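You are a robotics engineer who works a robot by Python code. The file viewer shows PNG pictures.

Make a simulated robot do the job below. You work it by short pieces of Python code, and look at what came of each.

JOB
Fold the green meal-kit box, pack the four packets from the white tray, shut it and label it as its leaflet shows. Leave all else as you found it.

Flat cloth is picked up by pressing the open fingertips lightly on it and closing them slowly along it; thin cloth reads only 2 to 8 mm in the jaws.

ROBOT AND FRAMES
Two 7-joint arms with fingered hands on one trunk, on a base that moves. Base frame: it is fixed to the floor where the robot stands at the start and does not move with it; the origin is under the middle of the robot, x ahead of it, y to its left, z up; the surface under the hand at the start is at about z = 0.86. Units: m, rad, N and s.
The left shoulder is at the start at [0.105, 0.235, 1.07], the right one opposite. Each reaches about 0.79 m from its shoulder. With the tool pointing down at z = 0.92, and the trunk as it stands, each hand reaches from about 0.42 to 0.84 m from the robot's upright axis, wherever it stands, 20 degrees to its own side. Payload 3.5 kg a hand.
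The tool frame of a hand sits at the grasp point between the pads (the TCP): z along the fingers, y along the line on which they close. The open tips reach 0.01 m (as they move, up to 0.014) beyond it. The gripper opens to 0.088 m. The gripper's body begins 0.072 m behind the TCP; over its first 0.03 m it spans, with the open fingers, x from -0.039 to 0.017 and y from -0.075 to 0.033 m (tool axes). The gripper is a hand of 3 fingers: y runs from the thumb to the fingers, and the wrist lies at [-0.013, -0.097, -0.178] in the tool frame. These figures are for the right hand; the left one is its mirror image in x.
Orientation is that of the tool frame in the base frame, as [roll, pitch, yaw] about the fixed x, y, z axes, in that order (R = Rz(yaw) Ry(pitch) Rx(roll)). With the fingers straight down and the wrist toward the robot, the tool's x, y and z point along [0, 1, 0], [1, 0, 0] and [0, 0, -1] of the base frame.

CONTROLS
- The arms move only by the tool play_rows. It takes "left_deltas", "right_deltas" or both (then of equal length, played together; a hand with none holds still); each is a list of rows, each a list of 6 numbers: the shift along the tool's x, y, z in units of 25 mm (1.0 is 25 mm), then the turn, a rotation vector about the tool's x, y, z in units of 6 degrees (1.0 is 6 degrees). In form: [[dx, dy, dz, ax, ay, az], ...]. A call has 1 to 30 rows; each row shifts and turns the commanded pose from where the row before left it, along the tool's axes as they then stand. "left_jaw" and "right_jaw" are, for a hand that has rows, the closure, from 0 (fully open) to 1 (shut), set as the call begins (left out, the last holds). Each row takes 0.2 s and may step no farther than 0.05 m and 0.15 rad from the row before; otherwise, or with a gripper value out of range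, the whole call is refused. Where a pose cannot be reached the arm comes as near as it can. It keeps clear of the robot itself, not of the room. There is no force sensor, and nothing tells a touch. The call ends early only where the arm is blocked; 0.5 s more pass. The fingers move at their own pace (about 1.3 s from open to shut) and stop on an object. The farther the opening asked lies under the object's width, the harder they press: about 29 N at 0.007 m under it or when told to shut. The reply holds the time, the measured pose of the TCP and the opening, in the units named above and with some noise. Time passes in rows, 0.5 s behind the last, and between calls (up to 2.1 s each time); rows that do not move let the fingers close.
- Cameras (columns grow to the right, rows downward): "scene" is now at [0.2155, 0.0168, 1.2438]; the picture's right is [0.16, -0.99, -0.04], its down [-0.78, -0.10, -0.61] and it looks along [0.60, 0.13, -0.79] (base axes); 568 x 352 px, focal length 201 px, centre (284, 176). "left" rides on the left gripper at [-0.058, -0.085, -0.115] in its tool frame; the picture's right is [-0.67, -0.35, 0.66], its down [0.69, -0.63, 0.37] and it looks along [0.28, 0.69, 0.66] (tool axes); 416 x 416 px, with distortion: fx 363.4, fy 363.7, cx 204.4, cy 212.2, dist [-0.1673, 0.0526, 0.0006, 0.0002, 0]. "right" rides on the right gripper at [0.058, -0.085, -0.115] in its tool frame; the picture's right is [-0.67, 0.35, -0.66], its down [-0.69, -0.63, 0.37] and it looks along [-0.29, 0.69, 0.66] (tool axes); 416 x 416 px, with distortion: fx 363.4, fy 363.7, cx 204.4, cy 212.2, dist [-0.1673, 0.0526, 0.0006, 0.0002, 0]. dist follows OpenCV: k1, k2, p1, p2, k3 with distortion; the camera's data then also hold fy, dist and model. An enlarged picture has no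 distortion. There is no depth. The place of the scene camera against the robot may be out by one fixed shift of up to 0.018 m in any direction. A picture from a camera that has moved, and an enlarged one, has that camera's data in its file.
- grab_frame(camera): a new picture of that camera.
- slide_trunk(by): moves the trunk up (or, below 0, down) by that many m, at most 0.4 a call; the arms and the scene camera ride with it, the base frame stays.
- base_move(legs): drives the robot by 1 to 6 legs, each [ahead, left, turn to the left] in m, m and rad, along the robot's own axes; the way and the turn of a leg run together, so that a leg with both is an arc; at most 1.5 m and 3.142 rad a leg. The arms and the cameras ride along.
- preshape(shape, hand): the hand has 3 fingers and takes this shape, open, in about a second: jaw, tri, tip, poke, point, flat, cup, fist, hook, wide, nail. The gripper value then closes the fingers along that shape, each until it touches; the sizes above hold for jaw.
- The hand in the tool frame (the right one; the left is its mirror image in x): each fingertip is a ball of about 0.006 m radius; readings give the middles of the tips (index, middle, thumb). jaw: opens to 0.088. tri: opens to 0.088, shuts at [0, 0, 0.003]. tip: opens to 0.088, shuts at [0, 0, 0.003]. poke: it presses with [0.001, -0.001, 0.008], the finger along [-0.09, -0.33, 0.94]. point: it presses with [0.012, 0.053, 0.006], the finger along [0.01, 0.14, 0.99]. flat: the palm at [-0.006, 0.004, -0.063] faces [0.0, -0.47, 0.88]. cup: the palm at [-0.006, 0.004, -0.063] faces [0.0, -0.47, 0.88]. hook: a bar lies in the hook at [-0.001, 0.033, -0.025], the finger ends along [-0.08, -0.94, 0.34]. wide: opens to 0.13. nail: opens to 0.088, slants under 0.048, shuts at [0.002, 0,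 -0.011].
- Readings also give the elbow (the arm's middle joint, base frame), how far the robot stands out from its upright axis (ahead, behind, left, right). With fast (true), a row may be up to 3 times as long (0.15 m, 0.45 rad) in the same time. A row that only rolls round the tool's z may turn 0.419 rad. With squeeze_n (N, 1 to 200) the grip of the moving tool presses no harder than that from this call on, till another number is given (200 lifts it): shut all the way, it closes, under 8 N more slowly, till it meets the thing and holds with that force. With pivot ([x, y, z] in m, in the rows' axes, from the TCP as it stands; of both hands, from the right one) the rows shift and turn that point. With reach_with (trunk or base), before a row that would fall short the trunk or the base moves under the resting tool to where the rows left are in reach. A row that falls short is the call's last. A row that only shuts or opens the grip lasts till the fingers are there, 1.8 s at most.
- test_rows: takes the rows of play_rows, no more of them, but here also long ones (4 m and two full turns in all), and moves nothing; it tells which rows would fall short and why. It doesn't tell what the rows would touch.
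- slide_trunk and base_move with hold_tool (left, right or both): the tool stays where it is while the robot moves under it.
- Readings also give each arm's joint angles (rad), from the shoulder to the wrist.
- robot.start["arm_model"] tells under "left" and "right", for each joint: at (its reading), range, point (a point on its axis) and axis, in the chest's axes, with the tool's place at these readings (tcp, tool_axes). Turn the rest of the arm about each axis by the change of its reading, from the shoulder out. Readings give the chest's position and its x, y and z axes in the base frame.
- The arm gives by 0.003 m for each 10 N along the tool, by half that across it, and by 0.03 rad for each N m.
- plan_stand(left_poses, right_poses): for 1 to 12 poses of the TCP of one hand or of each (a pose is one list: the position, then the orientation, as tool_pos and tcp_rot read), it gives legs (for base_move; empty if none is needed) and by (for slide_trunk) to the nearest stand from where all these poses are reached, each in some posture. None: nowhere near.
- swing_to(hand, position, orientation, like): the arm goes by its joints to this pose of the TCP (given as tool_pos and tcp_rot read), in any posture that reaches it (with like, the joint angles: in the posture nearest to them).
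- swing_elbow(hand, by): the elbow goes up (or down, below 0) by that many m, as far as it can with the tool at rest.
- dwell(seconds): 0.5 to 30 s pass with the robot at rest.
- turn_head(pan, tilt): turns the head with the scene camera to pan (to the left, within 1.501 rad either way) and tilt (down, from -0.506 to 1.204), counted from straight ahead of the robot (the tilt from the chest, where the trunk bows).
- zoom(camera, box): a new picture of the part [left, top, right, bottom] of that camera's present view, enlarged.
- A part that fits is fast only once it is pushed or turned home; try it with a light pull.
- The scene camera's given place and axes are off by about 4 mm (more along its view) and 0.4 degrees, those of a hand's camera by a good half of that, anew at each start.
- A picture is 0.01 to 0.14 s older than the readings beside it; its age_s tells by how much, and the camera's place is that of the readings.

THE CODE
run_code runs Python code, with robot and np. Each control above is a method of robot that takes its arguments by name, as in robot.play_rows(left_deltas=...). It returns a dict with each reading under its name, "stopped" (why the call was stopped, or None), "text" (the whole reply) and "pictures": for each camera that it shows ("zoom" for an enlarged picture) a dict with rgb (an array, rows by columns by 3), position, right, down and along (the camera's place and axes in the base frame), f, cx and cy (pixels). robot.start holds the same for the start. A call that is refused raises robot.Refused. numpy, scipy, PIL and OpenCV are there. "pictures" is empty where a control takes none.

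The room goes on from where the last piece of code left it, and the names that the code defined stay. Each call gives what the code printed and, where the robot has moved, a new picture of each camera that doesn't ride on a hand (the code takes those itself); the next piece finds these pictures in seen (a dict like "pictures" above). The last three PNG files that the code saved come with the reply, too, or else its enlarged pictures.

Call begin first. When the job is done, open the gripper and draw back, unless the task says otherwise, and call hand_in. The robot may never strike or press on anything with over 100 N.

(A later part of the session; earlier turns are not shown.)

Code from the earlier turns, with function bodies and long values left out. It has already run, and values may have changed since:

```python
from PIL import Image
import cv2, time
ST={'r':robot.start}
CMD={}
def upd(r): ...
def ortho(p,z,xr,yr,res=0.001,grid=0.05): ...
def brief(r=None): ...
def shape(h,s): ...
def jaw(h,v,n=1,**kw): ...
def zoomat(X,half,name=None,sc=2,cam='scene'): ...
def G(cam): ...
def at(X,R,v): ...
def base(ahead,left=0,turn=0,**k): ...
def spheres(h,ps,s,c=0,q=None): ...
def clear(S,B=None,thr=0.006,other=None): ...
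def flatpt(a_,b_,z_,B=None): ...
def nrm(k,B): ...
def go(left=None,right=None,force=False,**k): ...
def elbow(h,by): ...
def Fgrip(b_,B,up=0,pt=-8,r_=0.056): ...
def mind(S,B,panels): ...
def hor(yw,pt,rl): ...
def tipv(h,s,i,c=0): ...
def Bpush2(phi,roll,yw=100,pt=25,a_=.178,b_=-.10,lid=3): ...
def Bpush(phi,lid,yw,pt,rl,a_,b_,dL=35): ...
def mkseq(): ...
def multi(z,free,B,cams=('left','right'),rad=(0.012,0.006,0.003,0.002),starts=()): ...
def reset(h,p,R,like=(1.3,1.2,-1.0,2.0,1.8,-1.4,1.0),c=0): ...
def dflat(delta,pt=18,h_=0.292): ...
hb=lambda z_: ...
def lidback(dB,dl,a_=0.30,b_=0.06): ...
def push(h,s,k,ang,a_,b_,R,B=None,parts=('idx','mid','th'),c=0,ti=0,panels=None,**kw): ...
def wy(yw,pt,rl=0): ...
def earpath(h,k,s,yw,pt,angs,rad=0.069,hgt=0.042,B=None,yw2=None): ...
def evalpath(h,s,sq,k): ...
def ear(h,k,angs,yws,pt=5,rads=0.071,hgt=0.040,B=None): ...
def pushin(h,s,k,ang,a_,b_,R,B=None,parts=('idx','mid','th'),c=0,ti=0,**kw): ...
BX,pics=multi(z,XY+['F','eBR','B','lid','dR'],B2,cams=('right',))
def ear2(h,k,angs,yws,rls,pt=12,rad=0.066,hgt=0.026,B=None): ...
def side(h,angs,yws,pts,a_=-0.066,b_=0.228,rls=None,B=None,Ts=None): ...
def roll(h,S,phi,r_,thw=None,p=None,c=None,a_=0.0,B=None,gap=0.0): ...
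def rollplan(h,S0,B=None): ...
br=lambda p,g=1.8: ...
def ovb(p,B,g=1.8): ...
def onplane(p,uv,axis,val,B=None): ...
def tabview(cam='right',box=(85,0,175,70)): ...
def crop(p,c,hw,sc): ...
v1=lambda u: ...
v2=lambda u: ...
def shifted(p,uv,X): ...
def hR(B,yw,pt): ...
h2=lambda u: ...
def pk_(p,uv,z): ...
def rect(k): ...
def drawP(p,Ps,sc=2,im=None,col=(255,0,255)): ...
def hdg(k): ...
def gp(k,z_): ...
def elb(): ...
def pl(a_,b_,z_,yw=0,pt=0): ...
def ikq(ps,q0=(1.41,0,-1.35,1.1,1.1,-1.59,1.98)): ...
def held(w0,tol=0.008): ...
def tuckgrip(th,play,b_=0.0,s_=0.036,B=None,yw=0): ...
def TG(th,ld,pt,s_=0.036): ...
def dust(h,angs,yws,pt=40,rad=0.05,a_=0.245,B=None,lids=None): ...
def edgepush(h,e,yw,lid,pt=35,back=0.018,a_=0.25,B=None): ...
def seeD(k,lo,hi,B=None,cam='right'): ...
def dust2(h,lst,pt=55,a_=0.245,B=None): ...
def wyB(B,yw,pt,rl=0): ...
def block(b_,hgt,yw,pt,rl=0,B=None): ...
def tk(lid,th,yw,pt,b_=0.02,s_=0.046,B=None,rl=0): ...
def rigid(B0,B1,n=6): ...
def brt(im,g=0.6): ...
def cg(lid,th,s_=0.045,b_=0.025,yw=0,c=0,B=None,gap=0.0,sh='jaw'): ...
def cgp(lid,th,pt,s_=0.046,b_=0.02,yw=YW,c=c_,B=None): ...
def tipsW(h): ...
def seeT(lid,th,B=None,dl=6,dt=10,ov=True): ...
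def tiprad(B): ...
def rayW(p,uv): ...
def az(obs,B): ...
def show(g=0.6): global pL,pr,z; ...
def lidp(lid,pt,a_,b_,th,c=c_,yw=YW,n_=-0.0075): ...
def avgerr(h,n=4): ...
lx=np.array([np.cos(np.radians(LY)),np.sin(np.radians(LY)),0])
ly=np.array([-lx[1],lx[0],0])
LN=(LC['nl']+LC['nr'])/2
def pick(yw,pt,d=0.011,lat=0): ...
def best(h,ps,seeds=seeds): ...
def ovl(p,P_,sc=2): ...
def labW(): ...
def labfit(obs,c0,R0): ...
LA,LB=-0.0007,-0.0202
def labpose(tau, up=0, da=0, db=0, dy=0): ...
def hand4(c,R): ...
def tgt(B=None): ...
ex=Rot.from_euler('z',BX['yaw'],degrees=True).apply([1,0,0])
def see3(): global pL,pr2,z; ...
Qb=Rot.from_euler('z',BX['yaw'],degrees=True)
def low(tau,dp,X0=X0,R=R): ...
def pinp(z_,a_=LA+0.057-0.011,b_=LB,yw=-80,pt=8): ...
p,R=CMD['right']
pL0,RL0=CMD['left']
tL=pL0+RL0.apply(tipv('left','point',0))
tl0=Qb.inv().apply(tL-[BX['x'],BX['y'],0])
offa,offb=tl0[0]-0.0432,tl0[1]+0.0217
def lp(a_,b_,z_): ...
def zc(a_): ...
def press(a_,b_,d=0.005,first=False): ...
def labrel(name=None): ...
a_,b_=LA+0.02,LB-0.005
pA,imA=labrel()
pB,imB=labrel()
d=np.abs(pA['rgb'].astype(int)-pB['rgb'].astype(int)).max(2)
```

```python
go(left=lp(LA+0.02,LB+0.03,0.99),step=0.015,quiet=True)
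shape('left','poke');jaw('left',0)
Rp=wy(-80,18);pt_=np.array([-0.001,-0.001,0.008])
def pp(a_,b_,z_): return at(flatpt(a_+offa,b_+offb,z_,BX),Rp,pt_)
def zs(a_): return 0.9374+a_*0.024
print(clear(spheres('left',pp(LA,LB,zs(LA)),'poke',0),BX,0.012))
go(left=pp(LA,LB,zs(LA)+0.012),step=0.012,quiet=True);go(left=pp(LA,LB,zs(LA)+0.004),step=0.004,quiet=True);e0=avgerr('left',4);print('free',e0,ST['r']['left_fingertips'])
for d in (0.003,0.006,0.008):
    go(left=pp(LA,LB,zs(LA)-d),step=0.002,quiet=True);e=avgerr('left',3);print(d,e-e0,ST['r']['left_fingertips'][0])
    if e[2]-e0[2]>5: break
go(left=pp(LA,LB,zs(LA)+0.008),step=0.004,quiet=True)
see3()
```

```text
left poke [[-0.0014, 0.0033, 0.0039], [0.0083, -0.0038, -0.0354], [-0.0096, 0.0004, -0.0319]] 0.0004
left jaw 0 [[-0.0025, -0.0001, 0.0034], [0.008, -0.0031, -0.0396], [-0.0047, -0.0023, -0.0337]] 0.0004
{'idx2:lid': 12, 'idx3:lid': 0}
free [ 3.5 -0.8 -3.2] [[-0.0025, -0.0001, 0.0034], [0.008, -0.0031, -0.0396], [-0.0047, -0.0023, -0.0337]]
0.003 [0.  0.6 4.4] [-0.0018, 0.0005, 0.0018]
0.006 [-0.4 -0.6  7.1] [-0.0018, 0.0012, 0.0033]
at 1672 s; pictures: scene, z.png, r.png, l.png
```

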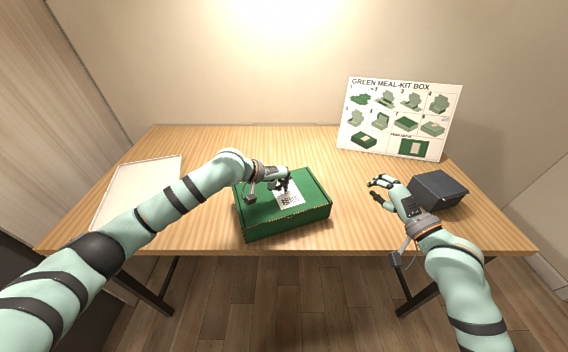

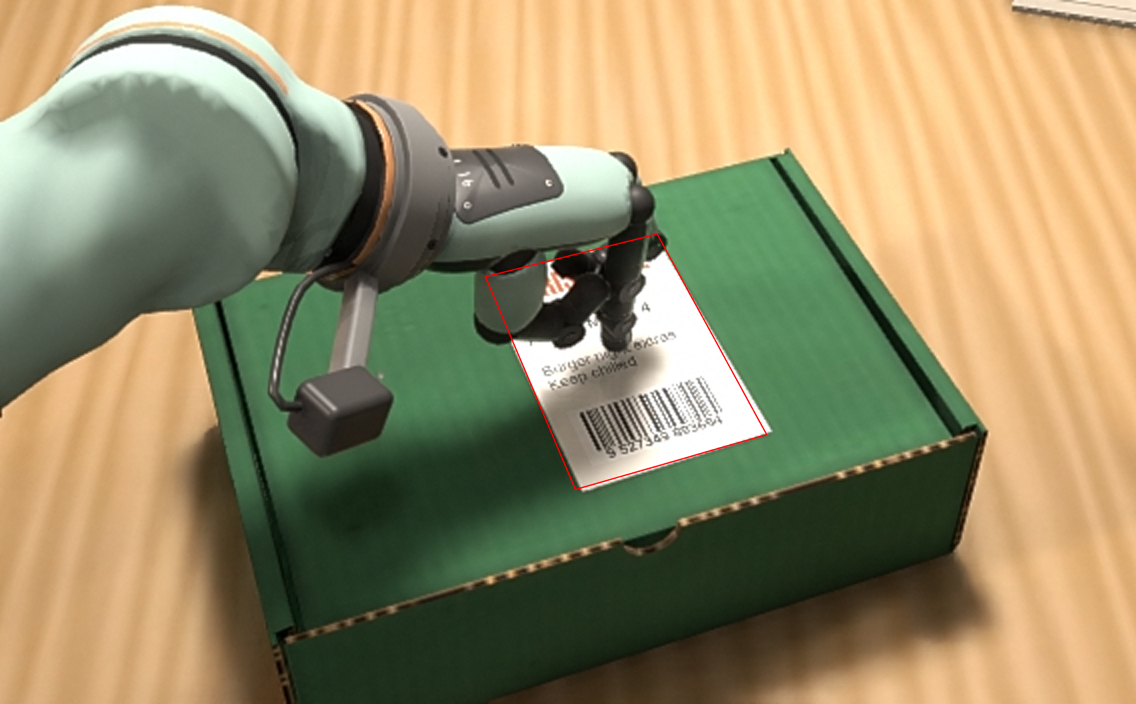

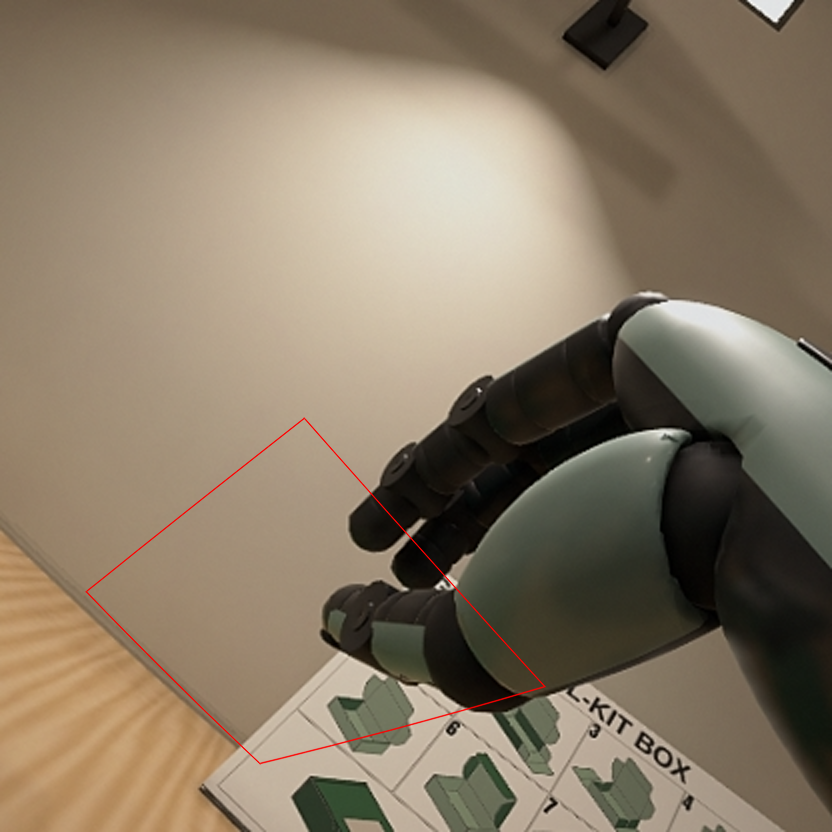

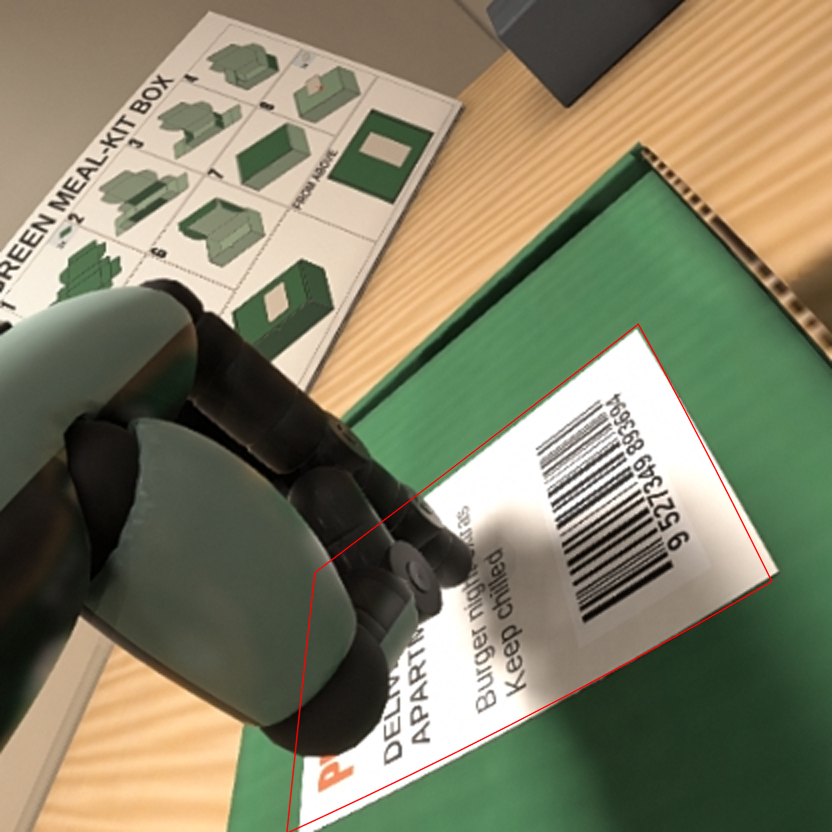

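```python
pA,imA=labrel()
go(left=pp(LA,LB+0.015,zs(LA)+0.008),step=0.006,quiet=True)
go(left=pp(LA,LB+0.015,zs(LA)-0.0005),step=0.002,quiet=True)
go(left=pp(LA+0.012,LB+0.015,zs(LA)-0.0005),step=0.0015,quiet=True);print(avgerr('left',2)-e0)
go(left=pp(LA+0.012,LB+0.015,zs(LA)+0.03),step=0.005,quiet=True)
go(left=[(np.array([0.45,0.20,1.05]),wy(-80,18))],step=0.02)
pB,imB=labrel('o.png')
Image.fromarray(ovl(pB,[tgt()])).save('z.png')
```

```text
[-0.3  0.6  2.4]
left [0.4535 0.2001 1.0457] err mm [ 3.5  0.1 -4.3] deg [ 0.1 -0.1  0. ] w 0.0004 q [ 0.79  1.07 -0.47  1.83  1.94 -1.13 -0.09]
at 1681 s; pictures: scene, o.png, z.png
```

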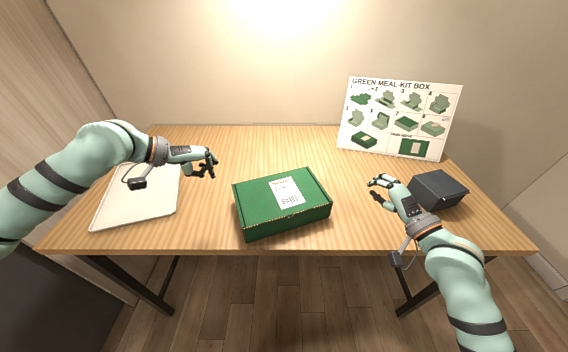

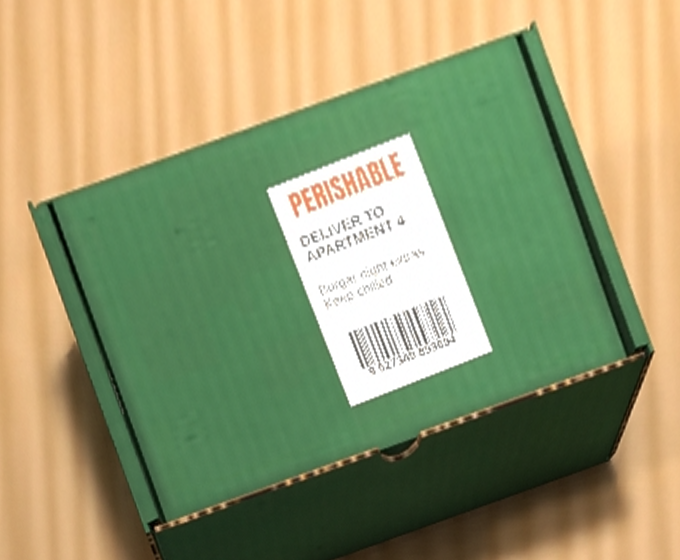

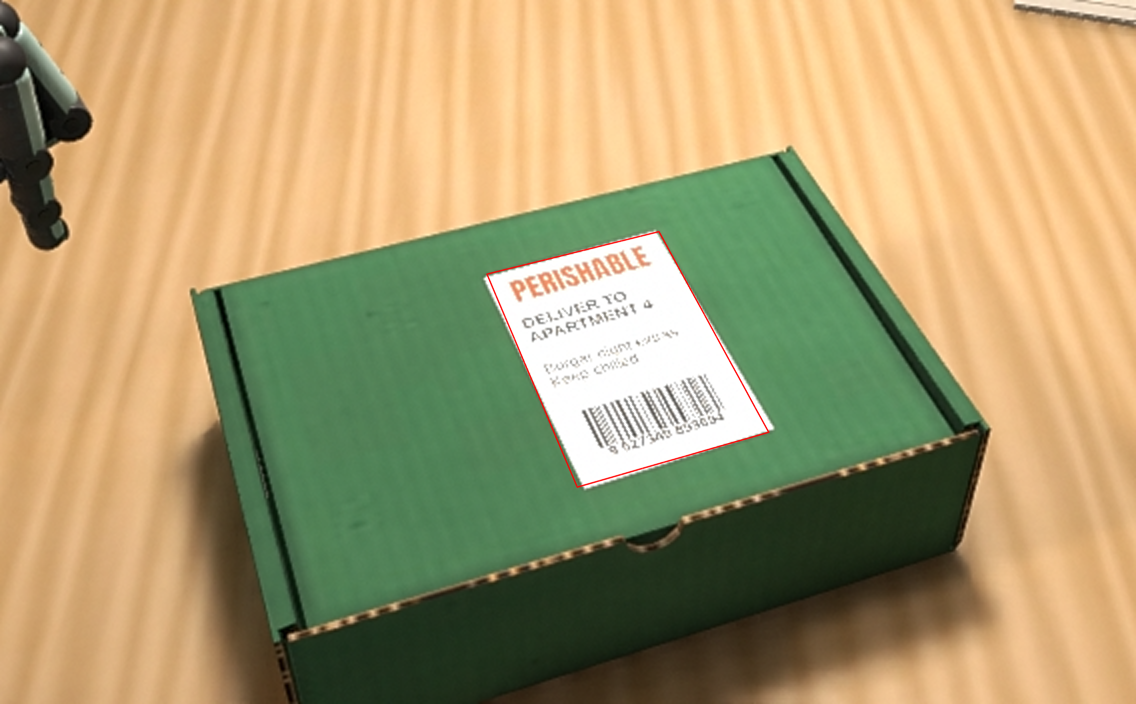

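```python
go(left=(np.array([0.38,0.30,1.08]),hor(-45,25,0)),step=0.02)
go(right=(np.array([0.39,-0.27,1.08]),hor(20,58,0)),step=0.02)
shape('left','jaw');jaw('left',0,squeeze_n=200);jaw('right',0,squeeze_n=200)
base(-0.08)
upd(robot.dwell(seconds=15))
brief()
pC=zoomat([BX['x'],BX['y'],0.92],42,'z.png')
s=G('scene')
pr_=np.array([LN+lx*a+ly*b for a,b in ((0.033,0.058),(0.033,-0.058),(0.141,-0.058),(0.141,0.058))])
Image.fromarray(ovl(s,[pr_,tgt()])).save('s.png')
```

```text
left [0.3837 0.3006 1.0761] err mm [ 3.7  0.6 -3.9] deg [ 0.2 -0.3  0.2] w 0.0004 q [ 0.16  1.4   0.05  2.12  1.96 -0.81 -0.09]
right [ 0.3875 -0.2689  1.082 ] err mm [-2.5  1.1  2. ] deg [-0.2 -0.1  0.1] w 0.0097 q [-0.08  0.6   0.27  2.34  1.1  -0.59  0.01]
left jaw [[-0.0053, 0.046, 0.0024], [0.0088, 0.0462, 0.0034], [-0.0002, -0.0484, 0.0023]] 0.0813
left jaw 0 [[-0.0047, 0.0483, 0.0019], [0.0098, 0.0496, 0.003], [-0.0004, -0.0497, 0.0016]] 0.0875
right jaw 0 [[0.0047, 0.0496, 0.0022], [-0.0104, 0.0494, 0.0042], [-0.0003, -0.0499, 0.0009]] 0.0799
base at [-0.1418  0.0203] -0.002 None
t 1709.9 stopped None
  left [0.3021 0.2999 1.0764] y [ 0.64 -0.64  0.42] z [ 0.3  -0.3  -0.91] w 0.0876 jaw q [ 0.16  1.4   0.04  2.12  1.96 -0.81 -0.09]
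  right [ 0.3082 -0.2704  1.0818] y [0.5  0.19 0.85] z [ 0.8   0.29 -0.53] w 0.0799 jaw q [-0.08  0.6   0.27  2.34  1.1  -0.59  0.  ]
at 1711 s; pictures: scene, z.png, s.png
```

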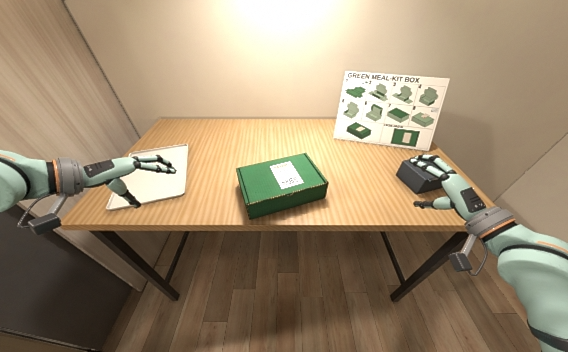

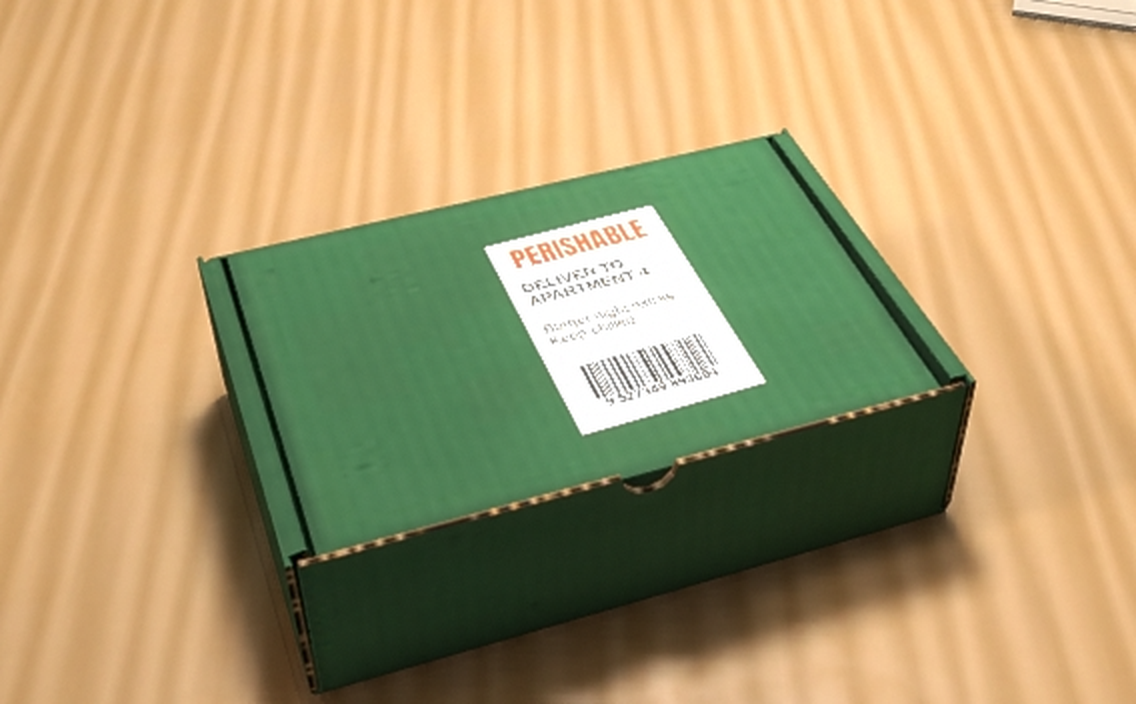

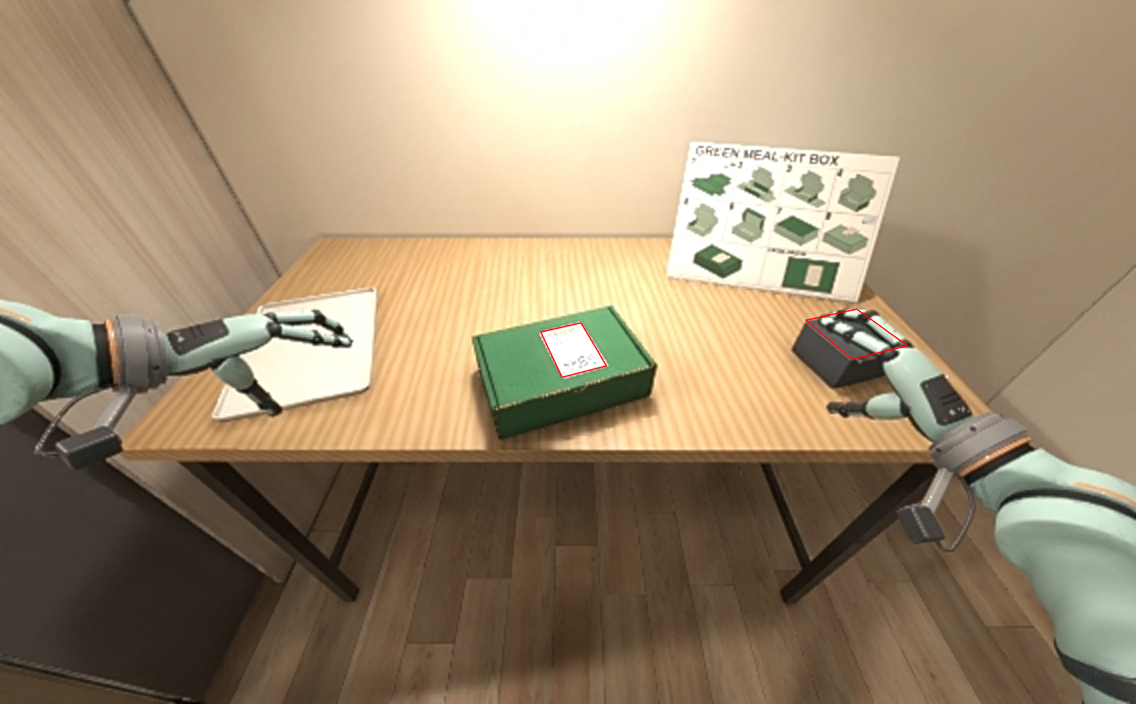

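Request:
hand_in()

```text
Handed in.
```

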